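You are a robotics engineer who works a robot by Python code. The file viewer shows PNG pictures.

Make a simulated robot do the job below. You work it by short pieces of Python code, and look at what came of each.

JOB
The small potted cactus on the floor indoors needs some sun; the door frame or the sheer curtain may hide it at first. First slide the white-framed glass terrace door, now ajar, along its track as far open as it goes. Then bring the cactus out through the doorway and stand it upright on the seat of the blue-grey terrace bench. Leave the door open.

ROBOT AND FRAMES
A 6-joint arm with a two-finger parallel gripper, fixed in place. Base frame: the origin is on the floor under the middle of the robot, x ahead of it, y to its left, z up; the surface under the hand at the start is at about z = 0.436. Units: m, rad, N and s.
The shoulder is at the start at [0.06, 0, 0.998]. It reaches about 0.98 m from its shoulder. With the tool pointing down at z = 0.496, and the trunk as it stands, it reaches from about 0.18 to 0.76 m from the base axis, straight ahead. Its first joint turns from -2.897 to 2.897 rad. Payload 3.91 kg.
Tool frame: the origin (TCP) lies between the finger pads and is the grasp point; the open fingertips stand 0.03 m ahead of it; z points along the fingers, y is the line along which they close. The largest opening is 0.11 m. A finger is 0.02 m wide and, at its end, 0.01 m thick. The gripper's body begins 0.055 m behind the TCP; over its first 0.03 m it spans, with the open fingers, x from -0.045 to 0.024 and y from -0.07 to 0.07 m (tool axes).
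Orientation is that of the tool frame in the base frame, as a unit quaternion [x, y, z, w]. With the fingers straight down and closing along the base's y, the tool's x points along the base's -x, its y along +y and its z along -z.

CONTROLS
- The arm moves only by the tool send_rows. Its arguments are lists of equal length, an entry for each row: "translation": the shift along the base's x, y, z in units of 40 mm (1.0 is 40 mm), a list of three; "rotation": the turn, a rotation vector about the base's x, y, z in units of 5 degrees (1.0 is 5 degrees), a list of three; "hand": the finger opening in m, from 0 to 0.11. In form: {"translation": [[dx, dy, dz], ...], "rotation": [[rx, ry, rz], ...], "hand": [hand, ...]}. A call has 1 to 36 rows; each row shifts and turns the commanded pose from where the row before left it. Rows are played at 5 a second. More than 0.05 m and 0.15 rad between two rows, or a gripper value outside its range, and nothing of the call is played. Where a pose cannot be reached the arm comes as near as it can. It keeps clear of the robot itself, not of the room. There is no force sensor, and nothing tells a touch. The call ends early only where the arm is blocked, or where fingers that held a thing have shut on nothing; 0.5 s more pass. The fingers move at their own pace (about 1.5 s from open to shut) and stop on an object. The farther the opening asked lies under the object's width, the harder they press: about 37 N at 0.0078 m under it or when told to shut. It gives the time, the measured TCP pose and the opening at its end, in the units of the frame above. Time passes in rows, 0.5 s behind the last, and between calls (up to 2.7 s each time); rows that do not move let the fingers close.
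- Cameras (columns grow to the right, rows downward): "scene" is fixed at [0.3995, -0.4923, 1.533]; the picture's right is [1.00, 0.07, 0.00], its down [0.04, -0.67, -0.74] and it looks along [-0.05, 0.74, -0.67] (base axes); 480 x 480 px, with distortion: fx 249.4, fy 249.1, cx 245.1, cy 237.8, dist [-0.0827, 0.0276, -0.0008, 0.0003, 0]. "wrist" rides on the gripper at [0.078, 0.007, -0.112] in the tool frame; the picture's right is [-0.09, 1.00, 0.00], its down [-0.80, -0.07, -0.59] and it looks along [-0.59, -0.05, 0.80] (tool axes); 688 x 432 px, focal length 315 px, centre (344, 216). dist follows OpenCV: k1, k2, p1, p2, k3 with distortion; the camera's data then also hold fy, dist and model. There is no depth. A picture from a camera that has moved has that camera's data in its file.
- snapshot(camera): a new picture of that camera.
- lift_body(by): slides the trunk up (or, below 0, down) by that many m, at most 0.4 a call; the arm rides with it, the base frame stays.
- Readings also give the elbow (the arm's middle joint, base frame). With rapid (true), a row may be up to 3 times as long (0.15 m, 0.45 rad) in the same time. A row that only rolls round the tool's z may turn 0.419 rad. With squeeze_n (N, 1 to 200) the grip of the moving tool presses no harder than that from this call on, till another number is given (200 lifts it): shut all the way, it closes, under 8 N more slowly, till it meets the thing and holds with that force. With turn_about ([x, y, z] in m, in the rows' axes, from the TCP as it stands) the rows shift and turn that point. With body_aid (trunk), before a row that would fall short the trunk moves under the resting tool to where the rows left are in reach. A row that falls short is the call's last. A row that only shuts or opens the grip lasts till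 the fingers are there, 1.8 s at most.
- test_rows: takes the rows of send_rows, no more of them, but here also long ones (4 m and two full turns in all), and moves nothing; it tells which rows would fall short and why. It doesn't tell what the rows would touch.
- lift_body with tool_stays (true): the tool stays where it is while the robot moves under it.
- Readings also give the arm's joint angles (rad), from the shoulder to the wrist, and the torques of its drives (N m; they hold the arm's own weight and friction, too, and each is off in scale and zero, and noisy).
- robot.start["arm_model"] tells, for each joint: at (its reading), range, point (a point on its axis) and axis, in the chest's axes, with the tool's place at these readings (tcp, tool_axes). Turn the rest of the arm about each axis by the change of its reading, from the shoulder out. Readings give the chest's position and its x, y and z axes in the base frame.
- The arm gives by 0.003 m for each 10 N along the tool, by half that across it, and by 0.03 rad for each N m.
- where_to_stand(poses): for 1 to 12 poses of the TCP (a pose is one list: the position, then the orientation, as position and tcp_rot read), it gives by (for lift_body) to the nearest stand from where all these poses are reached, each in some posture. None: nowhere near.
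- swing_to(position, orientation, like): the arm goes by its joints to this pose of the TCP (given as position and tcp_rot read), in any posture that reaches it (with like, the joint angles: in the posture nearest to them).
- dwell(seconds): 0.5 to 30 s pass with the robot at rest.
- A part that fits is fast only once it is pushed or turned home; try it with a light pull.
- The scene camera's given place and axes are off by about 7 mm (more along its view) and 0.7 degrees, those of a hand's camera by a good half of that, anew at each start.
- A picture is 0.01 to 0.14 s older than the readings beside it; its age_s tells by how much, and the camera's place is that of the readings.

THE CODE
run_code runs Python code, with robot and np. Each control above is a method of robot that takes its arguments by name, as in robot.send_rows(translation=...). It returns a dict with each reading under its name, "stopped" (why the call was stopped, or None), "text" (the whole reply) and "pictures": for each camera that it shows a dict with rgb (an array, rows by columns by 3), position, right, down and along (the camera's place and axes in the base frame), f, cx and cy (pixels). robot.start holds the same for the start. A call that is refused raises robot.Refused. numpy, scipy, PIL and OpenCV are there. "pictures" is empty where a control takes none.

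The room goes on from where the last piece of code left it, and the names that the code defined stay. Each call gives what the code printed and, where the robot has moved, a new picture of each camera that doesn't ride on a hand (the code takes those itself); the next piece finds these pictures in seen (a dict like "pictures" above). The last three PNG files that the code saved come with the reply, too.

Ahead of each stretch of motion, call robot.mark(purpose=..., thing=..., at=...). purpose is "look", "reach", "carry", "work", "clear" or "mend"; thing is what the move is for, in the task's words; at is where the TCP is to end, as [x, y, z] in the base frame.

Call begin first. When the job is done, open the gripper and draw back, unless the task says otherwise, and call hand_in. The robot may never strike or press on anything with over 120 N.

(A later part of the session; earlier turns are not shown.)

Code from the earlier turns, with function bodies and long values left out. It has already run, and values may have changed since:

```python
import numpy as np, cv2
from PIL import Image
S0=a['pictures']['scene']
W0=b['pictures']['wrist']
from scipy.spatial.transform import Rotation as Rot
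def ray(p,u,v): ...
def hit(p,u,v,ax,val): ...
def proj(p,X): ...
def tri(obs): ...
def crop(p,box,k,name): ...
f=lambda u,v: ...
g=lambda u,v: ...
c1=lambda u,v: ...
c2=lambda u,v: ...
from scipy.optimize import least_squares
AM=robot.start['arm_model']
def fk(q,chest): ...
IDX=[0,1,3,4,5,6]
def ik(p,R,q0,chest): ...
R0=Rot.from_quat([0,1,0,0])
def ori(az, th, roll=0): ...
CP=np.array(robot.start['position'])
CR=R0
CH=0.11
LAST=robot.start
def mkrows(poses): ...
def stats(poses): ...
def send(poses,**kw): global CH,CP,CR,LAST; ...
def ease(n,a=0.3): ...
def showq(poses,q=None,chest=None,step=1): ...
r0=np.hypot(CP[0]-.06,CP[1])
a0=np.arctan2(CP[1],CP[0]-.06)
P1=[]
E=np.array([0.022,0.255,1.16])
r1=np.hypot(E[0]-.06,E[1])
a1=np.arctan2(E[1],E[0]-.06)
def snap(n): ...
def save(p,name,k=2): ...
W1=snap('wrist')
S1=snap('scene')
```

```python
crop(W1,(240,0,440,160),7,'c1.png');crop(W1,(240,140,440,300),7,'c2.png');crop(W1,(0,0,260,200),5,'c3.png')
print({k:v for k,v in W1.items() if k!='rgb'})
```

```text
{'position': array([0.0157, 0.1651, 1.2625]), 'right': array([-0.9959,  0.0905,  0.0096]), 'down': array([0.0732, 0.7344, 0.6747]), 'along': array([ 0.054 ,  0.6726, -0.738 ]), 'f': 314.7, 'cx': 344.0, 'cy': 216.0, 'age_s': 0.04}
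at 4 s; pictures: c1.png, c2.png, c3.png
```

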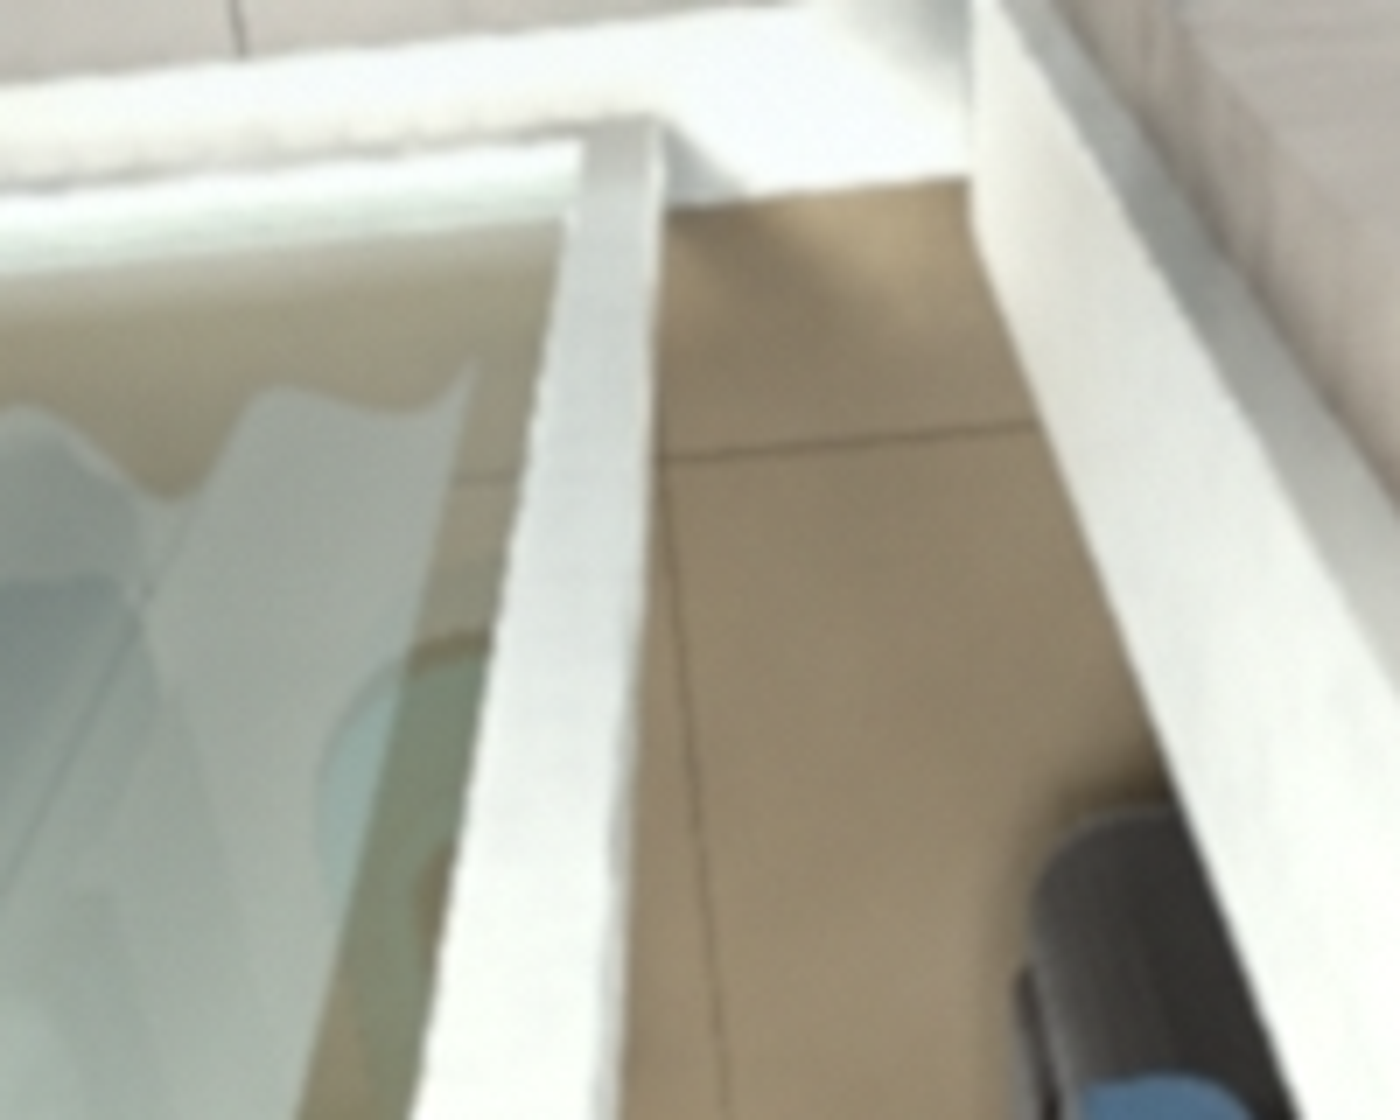

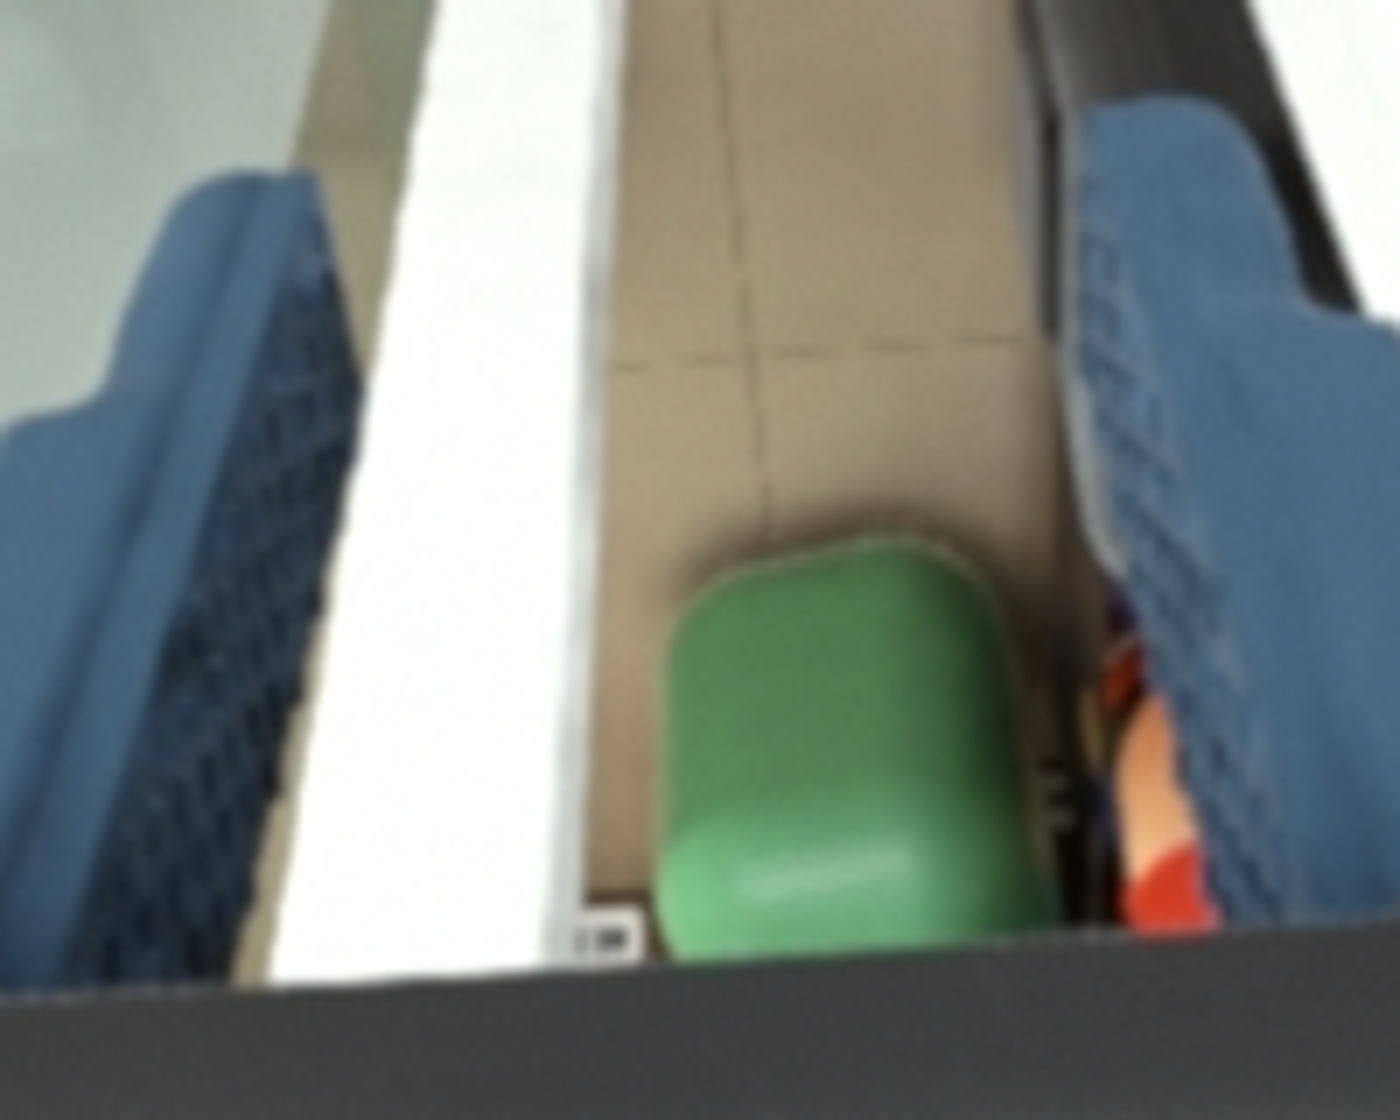

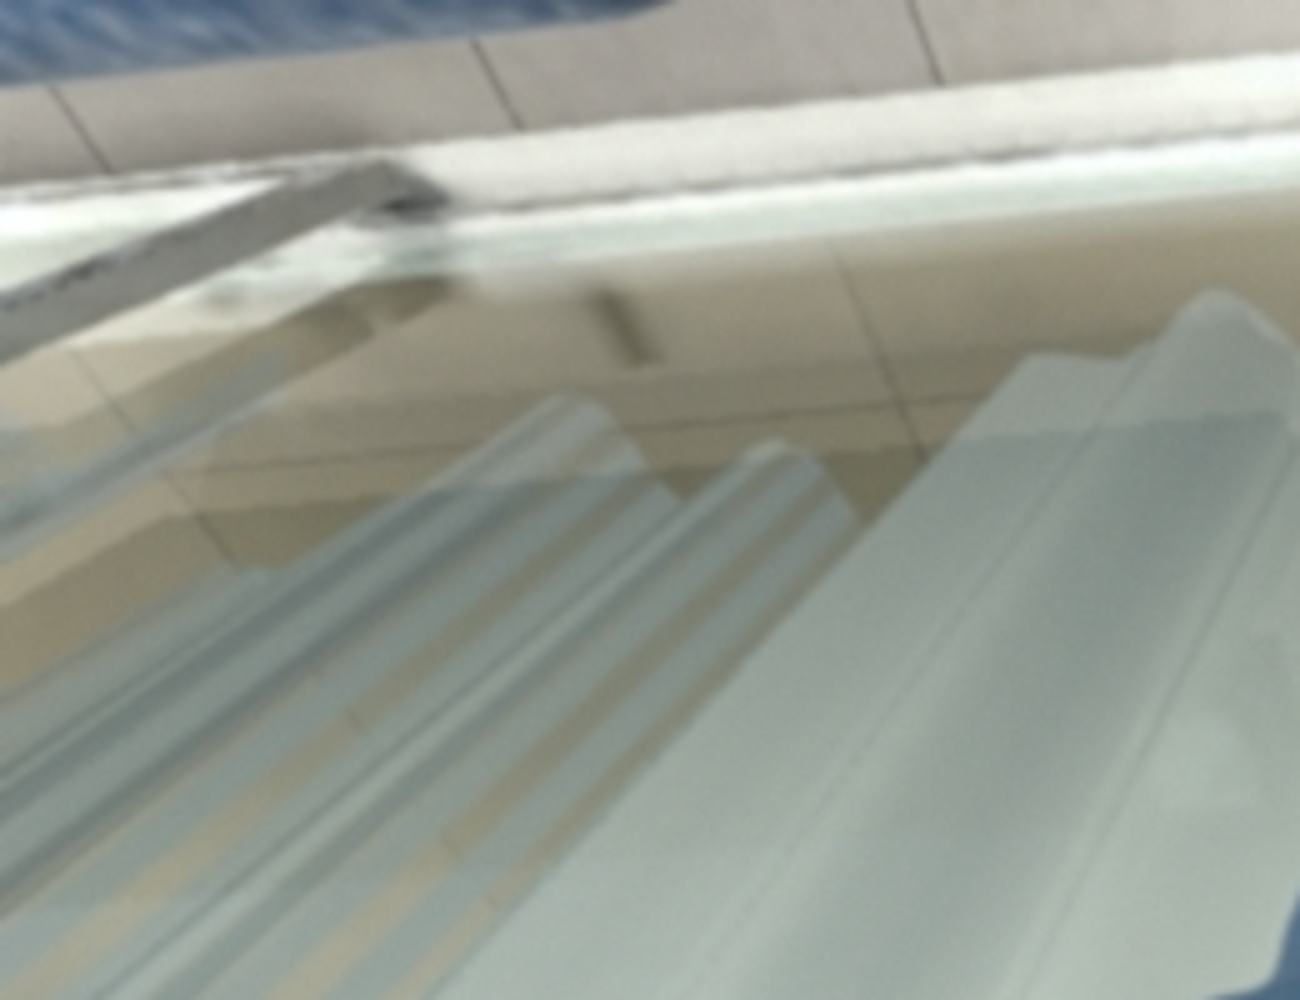

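```python
def cc(x0,y0,k): return lambda u,v:(x0+(u+.5)/k-.5,y0+(v+.5)/k-.5)
a1_=cc(240,0,7);a2_=cc(240,140,7);a3_=cc(0,0,5)
def vline(obs):
    # intersection in xy of rays onto a vertical edge
    A=np.zeros((2,2));b=np.zeros(2)
    for p,u,v in obs:
        o,r=ray(p,u,v); r=r[:2]/np.linalg.norm(r[:2]); M=np.eye(2)-np.outer(r,r);A+=M;b+=M@o[:2]
    return np.linalg.solve(A,b)
print('stile front L',vline([(W1,*a2_(541,950)),(S0,*c2(390,10))]))
print('stile bottom',tri([(W1,*a1_(655,120)),(S0,*c2(592,1019))]))
for n,uv in [('front L',a2_(541,950)),('back L',a2_(581,950)),('front R',a2_(272,975))]:
    print(n,[hit(W1,*uv,1,Y) for Y in (.37,.38,.41,.42)])
print('jamb in',vline([(W1,*a2_(1362,310)),(S0,*c2(195,10))]))
print('jamb out',vline([(W1,*g(1075,525)),(S0,*f(262,3))]))
print('jamb/wall',vline([(W1,*g(1135,522)),(S0,*f(225,3))]))
print('curt corner',tri([(W1,*a1_(475,358)),(S0,*c2(697,925))]))
print('curt edge',vline([(W1,*a2_(296,160)),(S0,*c2(650,430))]))
for n,uv in [('sill in',a1_(970,178)),('sill in',a1_(670,212)),('sill out',a1_(600,22)),('black',a1_(1100,810)),('black',a1_(1035,900)),('green',a2_(850,540)),('jamb shadow',a1_(1040,425)),('jamb shadow',a1_(1170,790)),('tile',a1_(663,462))]:
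    print(n,hit(W1,*uv,2,0),hit(W1,*uv,2,0.02))
for n,uv in [('fixed',a3_(385,160)),('fixed',a3_(405,195)),('curt',a3_(570,395)),('curt',a3_(775,440)),('curt',a3_(1215,290)),('curt',a3_(1030,355))]:
    print(n,hit(W1,*uv,2,0.02))
```

```text
stile front L [0.0605 0.3993]
stile bottom (array([ 0.0602,  0.3872, -0.0093]), [np.float64(0.0016), np.float64(0.0016)])
front L [array([0.0549, 0.37  , 1.1064]), array([0.0568, 0.38  , 1.0988]), array([0.0626, 0.41  , 1.076 ]), array([0.0645, 0.42  , 1.0684])]
back L [array([0.0502, 0.37  , 1.1068]), array([0.0519, 0.38  , 1.0992]), array([0.057 , 0.41  , 1.0764]), array([0.0586, 0.42  , 1.0688])]
front R [array([0.0864, 0.37  , 1.1076]), array([0.0898, 0.38  , 1.1   ]), array([0.1002, 0.41  , 1.0773]), array([0.1036, 0.42  , 1.0698])]
jamb in [-0.1254  0.5335]
jamb out [ 0.132  -0.0127]
jamb/wall [-0.0259  0.2196]
curt corner (array([0.1588, 0.4708, 0.0431]), [np.float64(0.004), np.float64(0.004)])
curt edge [0.1623 0.4912]
sill in [-0.0927  0.4257  0.    ] [-0.091   0.4216  0.02  ]
sill in [0.0582 0.4267 0.    ] [0.0575 0.4226 0.02  ]
sill out [0.0829 0.344  0.    ] [0.0818 0.3412 0.02  ]
black [-0.1649  0.7653  0.    ] [-0.1621  0.7558  0.02  ]
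black [-0.1261  0.8203  0.    ] [-0.1238  0.8099  0.02  ]
green [0.0163 1.3302 0.    ] [0.0163 1.3117 0.02  ]
jamb shadow [-0.1281  0.5447  0.    ] [-0.1258  0.5387  0.02  ]
jamb shadow [-0.2064  0.7566  0.    ] [-0.2029  0.7473  0.02  ]
tile [0.0749 0.5445 0.    ] [0.074  0.5385 0.02  ]
fixed [0.9489 0.3451 0.02  ]
fixed [0.9492 0.3668 0.02  ]
curt [0.9135 0.5066 0.02  ]
curt [0.7759 0.5534 0.02  ]
curt [0.4044 0.4799 0.02  ]
curt [0.5558 0.5111 0.02  ]
at 4 s; pictures: none, as the robot has not moved
```

```python
def sm(t): t=np.clip(t,0,1); return t*t*(3-2*t)
ZT=1.14
def pushpose(x,zt=None):
    # x: place of the pushing finger's outer tip edge
    zt=ZT if zt is None else zt
    h=0.05+0.056*np.clip((x-0.07)/0.10,0,1)
    yaw=18*sm((x-0.045)/0.25)+10*sm((x-0.55)/0.4)
    th=48+30*np.clip((x-0.1)/0.8,0,1)
    R=ori(90-yaw,th)
    tip=np.array([x,0.411-0.004*sm((x-0.045)/0.2),zt])
    return (tip-R.apply([0,-(h/2+0.01),0.03]),R,h)
pp=[pushpose(x) for x in np.arange(0.045,0.95,0.025)]
showq(pp,step=2)
for p,R,h in pp[::4]:
    print((p+R.apply([0,h/2+.01,.03])),(p+R.apply([-.024,-.07,-.055])),(p+R.apply([-.024,.07,-.055])))
```

```text
0 [0.01  0.389 1.16 ] [-1.77 -0.4   0.    2.3  -0.36  0.44  0.47] 0.0 el [ 0.08 -0.12  1.38] wr [0.01  0.236 1.297]
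2 [0.052 0.389 1.16 ] [-1.62 -0.41  0.    2.31 -0.15  0.41  0.19] 0.0 el [ 0.06 -0.12  1.38] wr [0.047 0.237 1.297]
4 [0.087 0.392 1.159] [-1.53 -0.41  0.    2.32 -0.14  0.37  0.17] 0.0 el [ 0.05 -0.12  1.38] wr [0.069 0.237 1.292]
6 [0.129 0.397 1.159] [-1.42 -0.39  0.    2.32 -0.13  0.31  0.15] 0.0 el [ 0.04 -0.11  1.38] wr [0.096 0.24  1.286]
8 [0.178 0.401 1.158] [-1.28 -0.35  0.    2.31  0.03  0.25 -0.04] 0.0 el [ 0.03 -0.1   1.39] wr [0.132 0.243 1.28 ]
10 [0.227 0.403 1.157] [-1.12 -0.3   0.    2.3   0.53  0.22 -0.6 ] 0.0 el [ 0.02 -0.08  1.39] wr [0.175 0.243 1.274]
12 [0.277 0.402 1.156] [-0.97 -0.24  0.    2.26  1.06  0.28 -1.2 ] 0.0 el [ 0.03 -0.05  1.4 ] wr [0.224 0.239 1.267]
14 [0.327 0.402 1.155] [-0.83 -0.16  0.    2.21  1.31  0.37 -1.52] 0.0 el [ 0.04 -0.02  1.4 ] wr [0.273 0.235 1.261]
16 [0.377 0.402 1.155] [-0.72 -0.07  0.    2.15  1.43  0.47 -1.69] 0.0 el [0.06 0.   1.4 ] wr [0.322 0.231 1.254]
18 [0.427 0.401 1.154] [-0.63  0.02  0.    2.07  1.49  0.55 -1.8 ] 0.0 el [0.1  0.03 1.4 ] wr [0.37  0.228 1.247]
20 [0.477 0.401 1.153] [-0.56  0.12  0.    1.97  1.52  0.62 -1.85] 0.0 el [0.13 0.04 1.39] wr [0.419 0.224 1.24 ]
22 [0.527 0.401 1.152] [-0.5   0.22  0.    1.86  1.54  0.68 -1.88] 0.0 el [0.17 0.06 1.38] wr [0.467 0.222 1.233]
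24 [0.576 0.402 1.151] [-0.46  0.32  0.    1.74  1.55  0.71 -1.89] 0.0 el [0.2  0.07 1.37] wr [0.513 0.222 1.226]
26 [0.626 0.403 1.15 ] [-0.42  0.42  0.    1.61  1.56  0.73 -1.88] 0.0 el [0.24 0.08 1.35] wr [0.557 0.223 1.219]
28 [0.676 0.405 1.149] [-0.4   0.52  0.    1.46  1.56  0.73 -1.85] 0.0 el [0.27 0.09 1.33] wr [0.6   0.225 1.212]
30 [0.726 0.407 1.148] [-0.37  0.64  0.    1.29  1.54  0.73 -1.79] 0.0 el [0.31 0.1  1.3 ] wr [0.643 0.228 1.205]
32 [0.776 0.409 1.147] [-0.35  0.76  0.    1.08  1.51  0.73 -1.71] 0.0 el [0.34 0.1  1.26] wr [0.687 0.231 1.197]
34 [0.826 0.41  1.146] [-0.33  0.92  0.    0.8   1.42  0.75 -1.57] 0.0 el [0.38 0.11 1.21] wr [0.733 0.232 1.19 ]
36 [0.876 0.411 1.146] [-0.32  1.23  0.    0.2   1.15  0.83 -1.18] 0.0086 el [0.43 0.12 1.1 ] wr [0.772 0.232 1.186]
[-0.025  0.411  1.14 ] [0.08   0.3639 1.2147] [-0.06    0.3639  1.2147]
[0.0337 0.4214 1.14  ] [0.1535 0.3585 1.2133] [0.0143 0.3739 1.2133]
[0.124 0.442 1.14 ] [0.2367 0.3532 1.2099] [0.1022 0.3921 1.2099]
[0.2252 0.4459 1.14  ] [0.3336 0.3493 1.2062] [0.2005 0.3925 1.2062]
[0.3252 0.4459 1.14  ] [0.4323 0.3453 1.2023] [0.2992 0.3885 1.2023]
[0.4252 0.4459 1.14  ] [0.5311 0.3415 1.198 ] [0.3979 0.3848 1.198 ]
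[0.5262 0.4489 1.14  ] [0.6282 0.3384 1.1936] [0.4962 0.385  1.1936]
[0.6289 0.4559 1.14  ] [0.7229 0.3365 1.1889] [0.5939 0.3907 1.1889]
[0.732  0.4628 1.14  ] [0.8173 0.3352 1.1839] [0.6918 0.3972 1.1839]
[0.8337 0.4661 1.14  ] [0.9145 0.3347 1.1811] [0.7909 0.4004 1.1811]
at 4 s; pictures: none, as the robot has not moved
```

```python
Rm=Rot.from_quat(LAST['tcp_rot']);pm=np.array(LAST['position'])
for t,uv in (([.01,-.025,.03],a2_(315,172)),([.01,.025,.03],a2_(1083,108)),([-.01,-.025,.03],a2_(365,380))):
    print(proj(W1,pm+Rm.apply(t)),np.round(uv,1))
def pushpose(x,zt=None):
    zt=ZT if zt is None else zt
    h=0.05+0.056*np.clip((x-0.075)/0.14,0,1)
    yaw=12*sm((x-0.045)/0.25)+17*sm((x-0.45)/0.47)
    th=46+36*np.clip((x-0.3)/0.6,0,1)
    R=ori(90-yaw,th)
    tip=np.array([x,0.410-0.005*sm((x-0.045)/0.25),zt])
    return (tip-R.apply([0,-(h/2+0.01),0.03]),R,h)
pe,Re,he=pushpose(0.045)
P2=[]
ss=ease(9,0.35)
for s in ss:
    p=CP+(pe-CP)*s; p[0]=CP[0]+(pe[0]-CP[0])*min(1,s*1.6)
    P2.append((p,ori(90,6+40*s),0.05))
steps=[.005,.007,.007,.008,.011,.014,.017,.02,.02,.02,.02,.02,.02,.02,.018,.014,.009,.005]
xs=0.045+np.cumsum(steps); print(xs[-1])
P2+=[pushpose(x) for x in xs]
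print(stats(P2));showq(P2,step=1)
print(robot.test_rows(**mkrows(P2))['text'])
```

```text
[[293.5622 160.0472]] [284.6 164.1]
[[395.1904 151.6657]] [394.3 155. ]
[[300.5425 194.1069]] [291.7 193.9]
0.29999999999999993
(27, np.float64(0.019970746495473552), np.float64(0.1034312862984793))
0 [0.021 0.26  1.16 ] [-1.73 -0.44  0.    2.14 -0.02  1.31  0.16] 0.0 el [ 0.08 -0.13  1.38] wr [0.021 0.233 1.363]
1 [0.019 0.273 1.16 ] [-1.74 -0.44  0.    2.15 -0.04  1.23  0.18] 0.0 el [ 0.08 -0.13  1.38] wr [0.019 0.232 1.361]
2 [0.017 0.292 1.16 ] [-1.75 -0.44  0.    2.16 -0.06  1.12  0.2 ] 0.0 el [ 0.08 -0.13  1.38] wr [0.017 0.232 1.356]
3 [0.014 0.312 1.16 ] [-1.76 -0.43  0.    2.18 -0.09  1.    0.22] 0.0 el [ 0.08 -0.13  1.38] wr [0.014 0.232 1.349]
4 [0.011 0.332 1.16 ] [-1.77 -0.43  0.    2.2  -0.13  0.88  0.26] 0.0 el [ 0.09 -0.13  1.38] wr [0.011 0.232 1.34 ]
5 [0.01  0.351 1.161] [-1.78 -0.42  0.    2.23 -0.17  0.74  0.3 ] 0.0 el [ 0.08 -0.13  1.38] wr [0.01  0.234 1.329]
6 [0.01  0.37  1.161] [-1.77 -0.41  0.    2.25 -0.23  0.61  0.34] 0.0 el [ 0.08 -0.12  1.38] wr [0.01  0.237 1.317]
7 [0.01  0.384 1.161] [-1.77 -0.39  0.    2.27 -0.29  0.52  0.39] 0.0 el [ 0.08 -0.12  1.38] wr [0.01  0.24  1.307]
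8 [0.01  0.388 1.161] [-1.77 -0.39  0.    2.28 -0.31  0.48  0.42] 0.0 el [ 0.08 -0.12  1.38] wr [0.01  0.241 1.303]
9 [0.015 0.388 1.161] [-1.75 -0.39  0.    2.28 -0.28  0.48  0.38] 0.0 el [ 0.08 -0.12  1.38] wr [0.015 0.241 1.303]
10 [0.022 0.388 1.161] [-1.72 -0.39  0.    2.28 -0.24  0.47  0.33] 0.0 el [ 0.08 -0.12  1.38] wr [0.022 0.241 1.303]
11 [0.029 0.388 1.161] [-1.7  -0.4   0.    2.28 -0.21  0.47  0.27] 0.0 el [ 0.07 -0.12  1.38] wr [0.028 0.241 1.303]
12 [0.037 0.388 1.161] [-1.67 -0.4   0.    2.28 -0.16  0.46  0.22] 0.0 el [ 0.07 -0.12  1.38] wr [0.036 0.241 1.303]
13 [0.046 0.389 1.161] [-1.63 -0.4   0.    2.28 -0.12  0.46  0.16] 0.0 el [ 0.07 -0.12  1.38] wr [0.044 0.241 1.303]
14 [0.057 0.389 1.161] [-1.59 -0.4   0.    2.28 -0.07  0.46  0.1 ] 0.0 el [ 0.06 -0.12  1.38] wr [0.054 0.241 1.303]
15 [0.07  0.389 1.161] [-1.55 -0.4   0.    2.28 -0.02  0.46  0.03] 0.0 el [ 0.06 -0.12  1.38] wr [0.065 0.242 1.303]
16 [0.086 0.39  1.161] [-1.5  -0.4   0.    2.28  0.02  0.45 -0.03] 0.0 el [ 0.05 -0.12  1.38] wr [0.077 0.243 1.303]
17 [0.102 0.391 1.161] [-1.45 -0.39  0.    2.28  0.06  0.45 -0.08] 0.0 el [ 0.04 -0.12  1.38] wr [0.089 0.244 1.303]
18 [0.117 0.392 1.161] [-1.4  -0.38  0.    2.27  0.1   0.45 -0.13] 0.0 el [ 0.04 -0.11  1.38] wr [0.101 0.245 1.303]
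19 [0.133 0.393 1.161] [-1.36 -0.37  0.    2.26  0.13  0.45 -0.18] 0.0 el [ 0.04 -0.11  1.38] wr [0.113 0.247 1.303]
20 [0.149 0.395 1.161] [-1.31 -0.36  0.    2.25  0.17  0.45 -0.23] 0.0 el [ 0.03 -0.1   1.39] wr [0.125 0.249 1.303]
21 [0.168 0.396 1.161] [-1.25 -0.34  0.    2.24  0.23  0.45 -0.31] 0.0 el [ 0.03 -0.09  1.39] wr [0.142 0.251 1.303]
22 [0.188 0.396 1.161] [-1.19 -0.32  0.    2.23  0.3   0.46 -0.4 ] 0.0 el [ 0.03 -0.08  1.39] wr [0.159 0.252 1.303]
23 [0.206 0.397 1.161] [-1.14 -0.3   0.    2.21  0.37  0.47 -0.49] 0.0 el [ 0.02 -0.08  1.39] wr [0.176 0.252 1.303]
24 [0.22  0.397 1.161] [-1.1  -0.28  0.    2.2   0.42  0.48 -0.57] 0.0 el [ 0.02 -0.07  1.39] wr [0.189 0.253 1.303]
25 [0.229 0.397 1.161] [-1.07 -0.27  0.    2.19  0.46  0.49 -0.62] 0.0 el [ 0.02 -0.06  1.39] wr [0.198 0.253 1.303]
26 [0.234 0.397 1.161] [-1.05 -0.27  0.    2.18  0.48  0.49 -0.65] 0.0 el [ 0.02 -0.06  1.39] wr [0.203 0.253 1.303]
every row is in reach
at 4 s; pictures: scene
```

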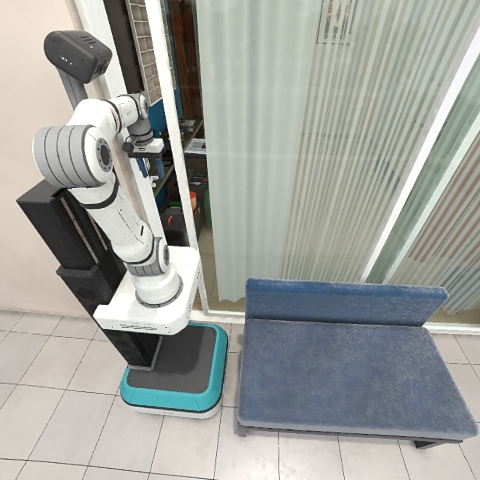

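```python
pe,Re,he=pushpose(0.041)
P2=[]
for s in ease(9,0.35):
    p=CP+(pe-CP)*s; p[0]=CP[0]+(pe[0]-CP[0])*min(1,s*1.5)
    P2.append((p,ori(90,6+40*s),0.05))
robot.mark(purpose='reach',thing='terrace door',at=pe.tolist())
send(P2)
W2=snap('wrist');S2=snap('scene');save(W2,'w.png');crop(S2,(100,70,240,210),7,'s.png')
```

```text
time_s: 5.7
position: [0.0059, 0.3878, 1.1596]
tcp_rot: [-0.65, 0.652, 0.278, 0.275]
gripper_width: 0.05
joint angles: [-1.791, -0.389, 0.0, 2.279, -0.342, 0.485, 0.463]
joint torques: [-0.32, -2.43, 0.47, -11.31, -0.28, -0.88, 0.14]
elbow: [0.0853, -0.1154, 1.3802]
joints allow a turn about the tool's z of: [2.443, -3.491]
trunk travel left (down, up): [-0.423, 0.187]
chest position: [-0.0014, -0.0007, 0.9977]
chest axes: [[1.0, -0.0003, 0.0001], [0.0003, 1.0, -0.0001], [-0.0001, 0.0001, 1.0]]
stopped None err [-0.0001 -0.0006 -0.0012] [ 0.0004  0.005  -0.0009]
at 6 s; pictures: scene, w.png, s.png
```

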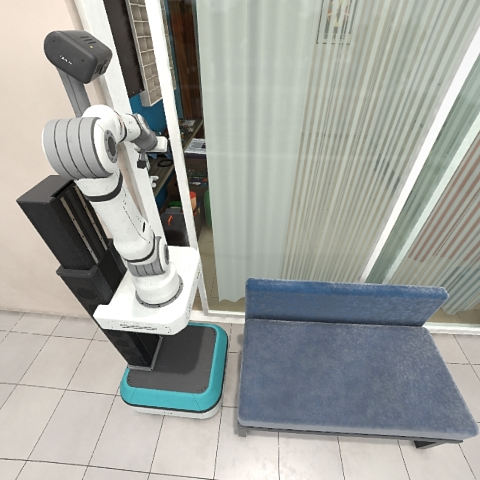

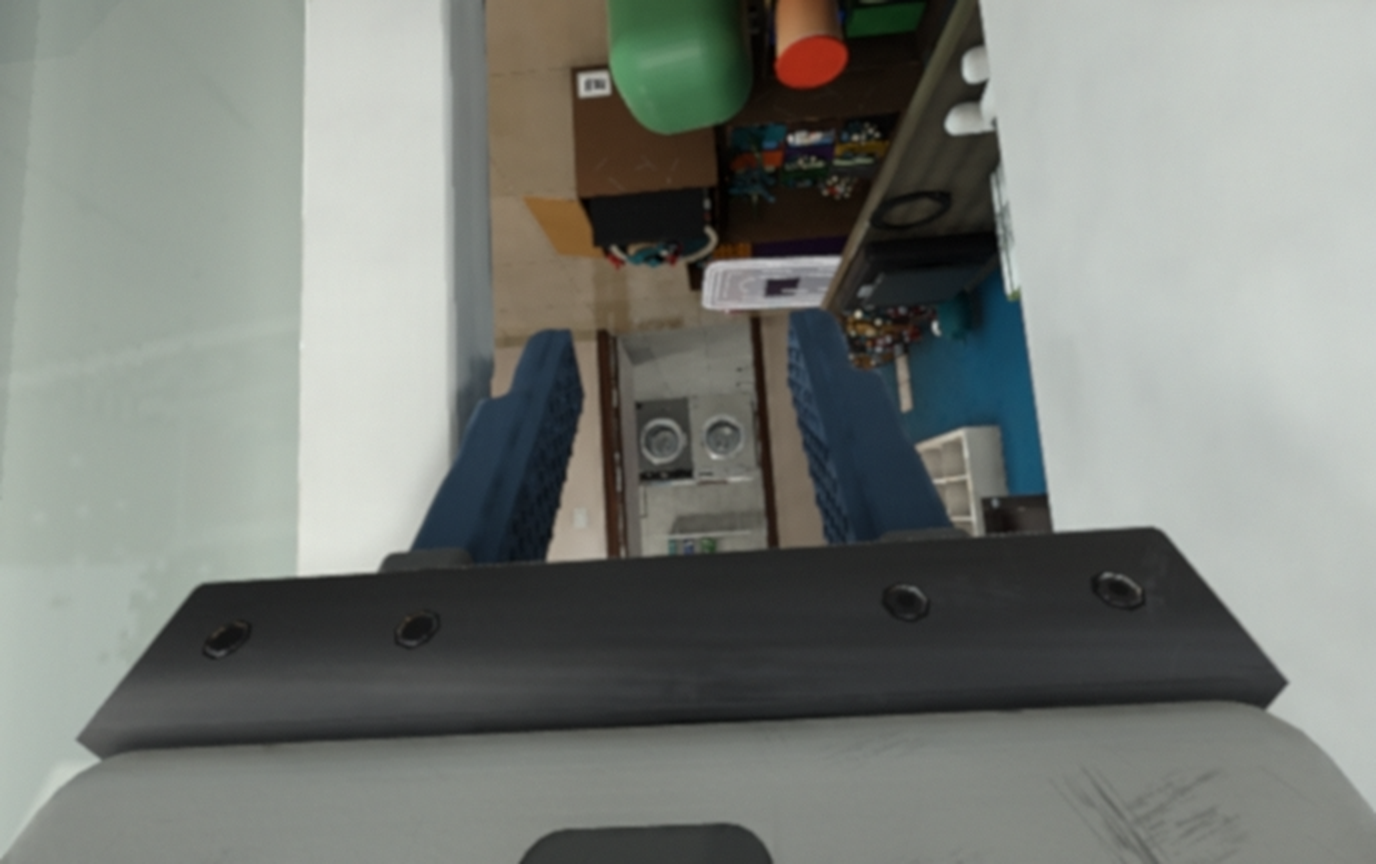

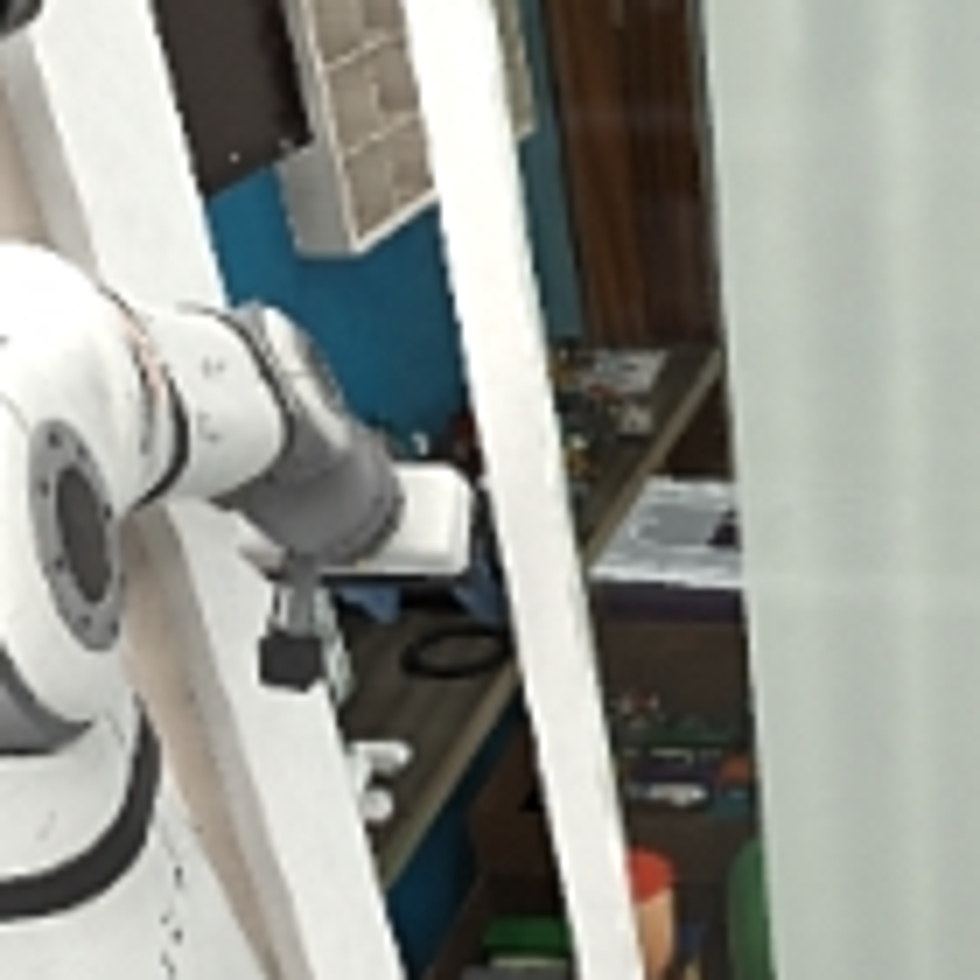

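```python
print(W2['position'])
print('front L',vline([(W1,*a2_(541,950)),(W2,*g(445,300))]))
print('back L',vline([(W1,*a2_(581,950)),(W2,*g(493,300))]))
print('front R',vline([(W1,*a2_(272,975)),(W2,*g(301,300))]))
print('jamb',vline([(W1,*a2_(1362,310)),(W2,*g(1035,400))]))
for u in (445,493,301): print([hit(W2,*g(u,300),1,Y) for Y in (.375,.385,.41)])
```

```text
[-0.0012  0.2546  1.1803]
front L [0.0579 0.3854]
back L [0.0577 0.4144]
front R [0.0923 0.3872]
jamb [-0.081   0.4176]
[array([0.0532, 0.375 , 1.133 ]), array([0.0577, 0.385 , 1.1291]), array([0.069 , 0.41  , 1.1193])]
[array([0.0432, 0.375 , 1.1339]), array([0.0469, 0.385 , 1.13  ]), array([0.0561, 0.41  , 1.1204])]
[array([0.0837, 0.375 , 1.1303]), array([0.0908, 0.385 , 1.1261]), array([0.1084, 0.41  , 1.1157])]
at 6 s; pictures: none, as the robot has not moved
```

```python
steps=[.006,.007,.007,.007,.009,.012,.015,.018,.02,.02,.02,.02,.02,.02,.02,.018,.014,.009,.005]
xs=0.041+np.cumsum(steps); X=xs[-1]; print(X)
P3=[pushpose(x) for x in xs]
robot.mark(purpose='work',thing='terrace door',at=P3[-1][0].tolist())
send(P3)
W3=snap('wrist');S3=snap('scene');save(W3,'w.png');save(S3,'s.png',3)
```

```text
0.30799999999999994
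time_s: 9.9
position: [0.2411, 0.3974, 1.1595]
tcp_rot: [-0.582, 0.711, 0.248, 0.306]
gripper_width: 0.1048
joint angles: [-1.03, -0.262, 0.0, 2.185, 0.529, 0.497, -0.716]
joint torques: [3.33, -4.74, 0.57, -11.16, -0.32, -1.68, 0.19]
elbow: [0.0271, -0.0553, 1.3948]
joints allow a turn about the tool's z of: [3.665, -2.269]
trunk travel left (down, up): [-0.423, 0.187]
chest position: [-0.0006, 0.0009, 0.9975]
chest axes: [[1.0, -0.0002, 0.0007], [0.0002, 1.0, -0.0005], [-0.0007, 0.0005, 1.0]]
stopped None err [-0.0008  0.0006 -0.0012] [-0.002  -0.0032  0.009 ]
at 10 s; pictures: scene, w.png, s.png
```

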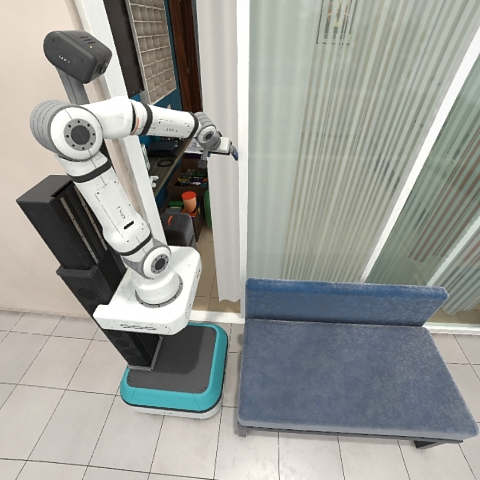

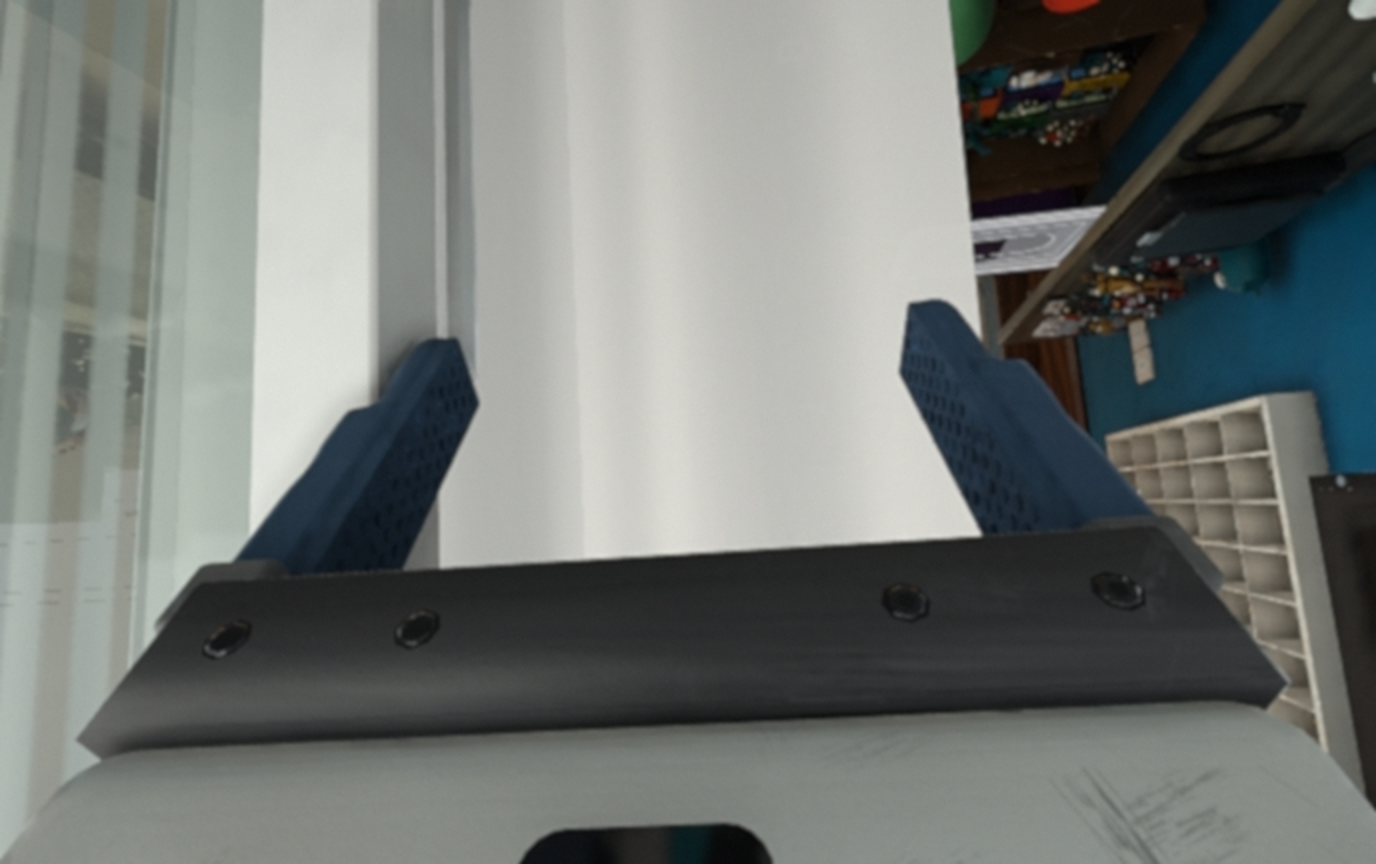

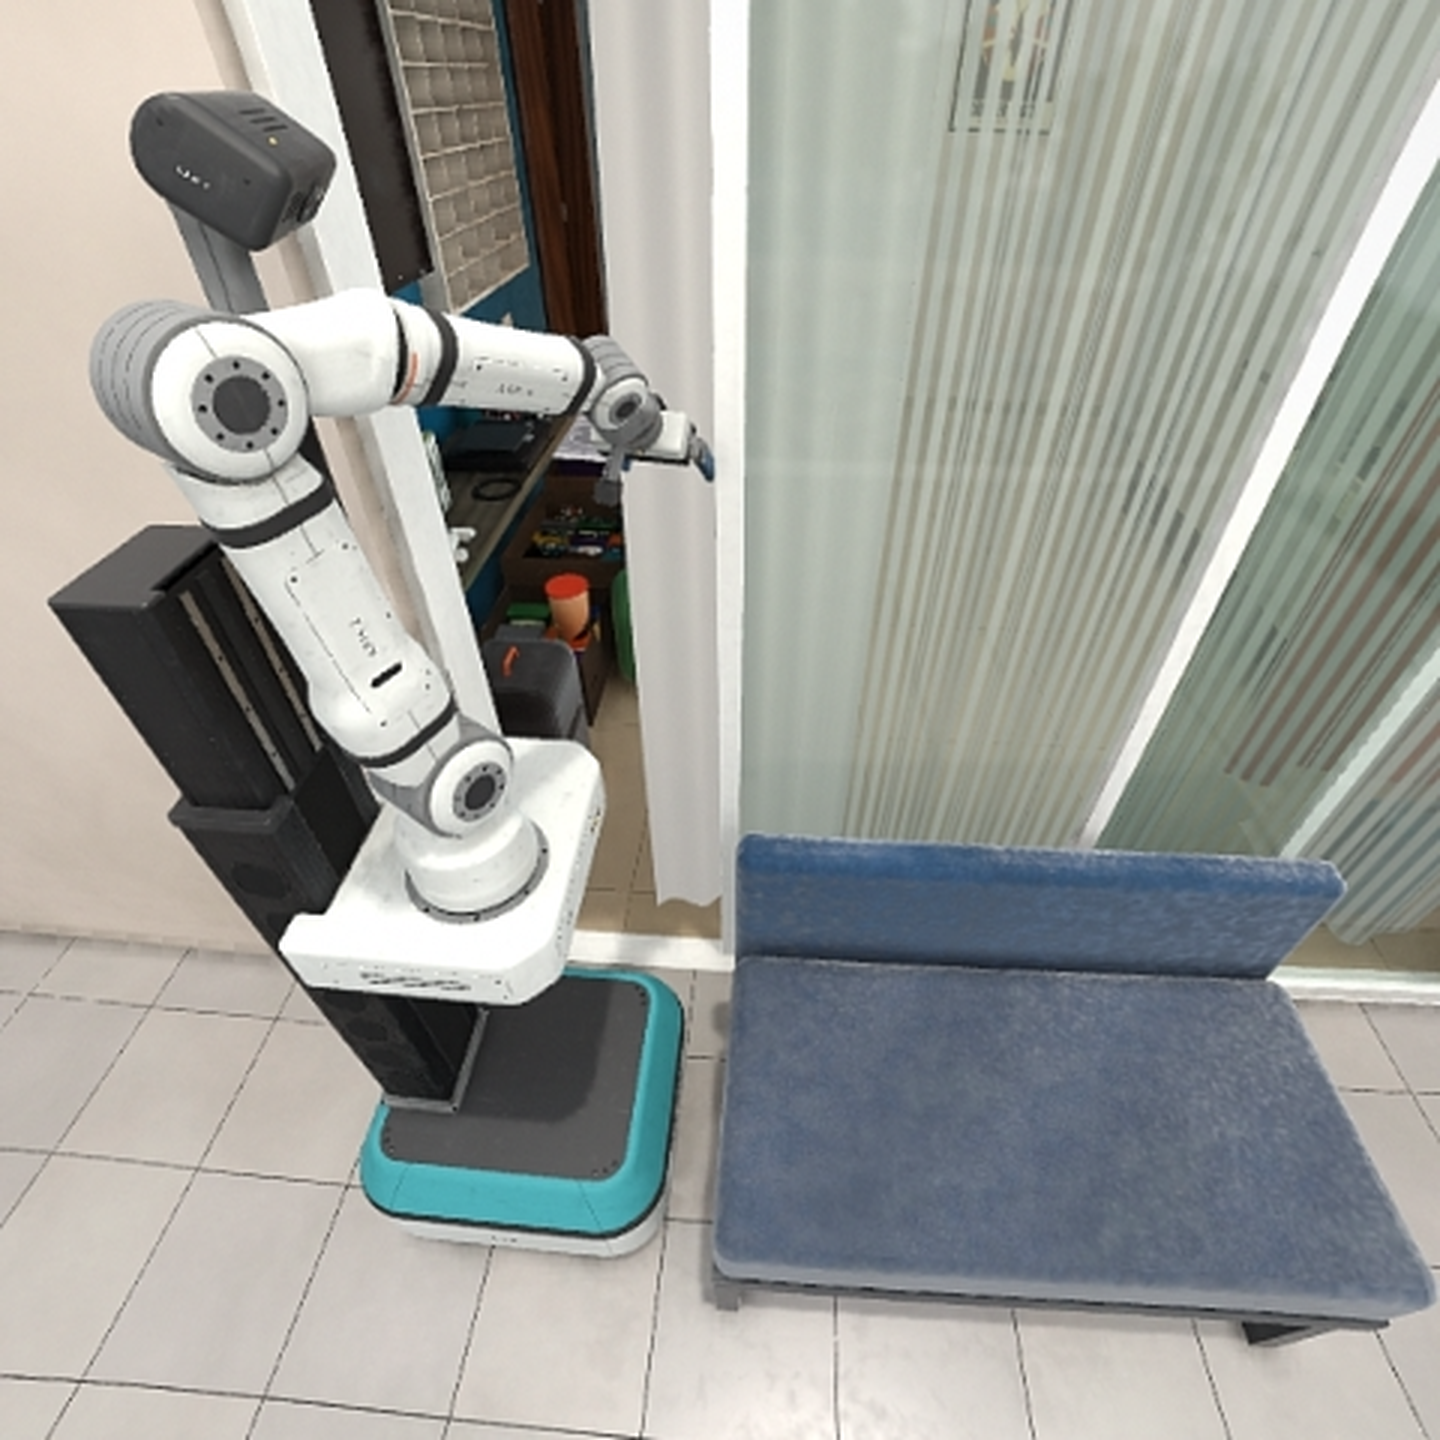

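```python
def sendq(poses,**kw):
    global CP,CR,CH,LAST
    r=robot.send_rows(**mkrows(poses),**kw)
    CP=np.array(poses[-1][0]);CR=poses[-1][1];CH=poses[-1][2];LAST=r
    print('t',r['time_s'],'p',r['position'],'w',r['gripper_width'],'tq',r['joint torques'],'stop',r['stopped'],'err',np.array(r['position'])-CP,(Rot.from_quat(r['tcp_rot'])*CR.inv()).as_rotvec(),'chest',r['chest position'][2])
    return r
print(robot.test_rows(**mkrows([pushpose(x) for x in np.linspace(X+.02,0.925,32)]))['text'])
robot.mark(purpose='work',thing='terrace door',at=pushpose(0.8)[0].tolist())
for xe in [0.425,0.475,0.525,0.575,0.625,0.675,0.725]:
    n=int(np.ceil((xe-X)/0.017))
    r=sendq([pushpose(x) for x in np.linspace(X,xe,n+1)[1:]],squeeze_n=18); X=xe
    if r['stopped'] or r['gripper_width']<0.1025 or r['joint torques'][0]>8 or abs(r['position'][0]-CP[0])>0.003: print('resistance');break
print(X)
W4=snap('wrist');S4=snap('scene');save(W4,'w.png');save(S4,'s.png',3)
```

```text
every row is in reach
t 11.9 p [0.3589, 0.3941, 1.1584] w 0.1055 tq [-0.26, -9.26, 0.82, -10.56, 0.47, -0.28, 0.08] stop None err [ 0.0005 -0.0004  0.0006] [-0.0022 -0.0023  0.0004] chest 0.9974
t 13.0 p [0.4083, 0.3942, 1.1555] w 0.1055 tq [0.11, -10.95, 0.57, -10.65, 0.54, -0.15, 0.07] stop None err [ 0.0002  0.0004 -0.0011] [0.0005 0.0016 0.0053] chest 0.9979
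t 14.0 p [0.4574, 0.3938, 1.1535] w 0.1055 tq [0.08, -12.48, 0.61, -10.57, 0.67, -0.01, 0.06] stop None err [-0.0004 -0.0004 -0.0017] [-0.0008 -0.0039  0.0054] chest 0.9979
t 15.1 p [0.5067, 0.3952, 1.1525] w 0.1055 tq [-0.14, -14.88, 0.38, -10.18, 0.73, 0.08, 0.01] stop None err [-0.0006 -0.0004 -0.0014] [0.0027 0.0017 0.0037] chest 0.998
t 16.2 p [0.5563, 0.3983, 1.1495] w 0.1055 tq [0.13, -16.91, 0.53, -10.6, 0.74, 0.07, 0.06] stop None err [-0.0004  0.0006 -0.0029] [-0.0006 -0.0009  0.0044] chest 0.998
t 17.4 p [0.6054, 0.3999, 1.1506] w 0.1055 tq [0.19, -18.25, 0.68, -10.54, 0.63, 0.2, 0.07] stop None err [-0.0009 -0.0004 -0.0004] [ 0.0024 -0.0018  0.002 ] chest 0.998
t 18.6 p [0.6543, 0.4031, 1.1488] w 0.1055 tq [-0.09, -20.85, 0.6, -10.38, 0.72, 0.14, 0.03] stop None err [-0.0016  0.0001 -0.0007] [ 0.0024 -0.0005  0.0008] chest 0.998
0.725
at 19 s; pictures: scene, w.png, s.png
```

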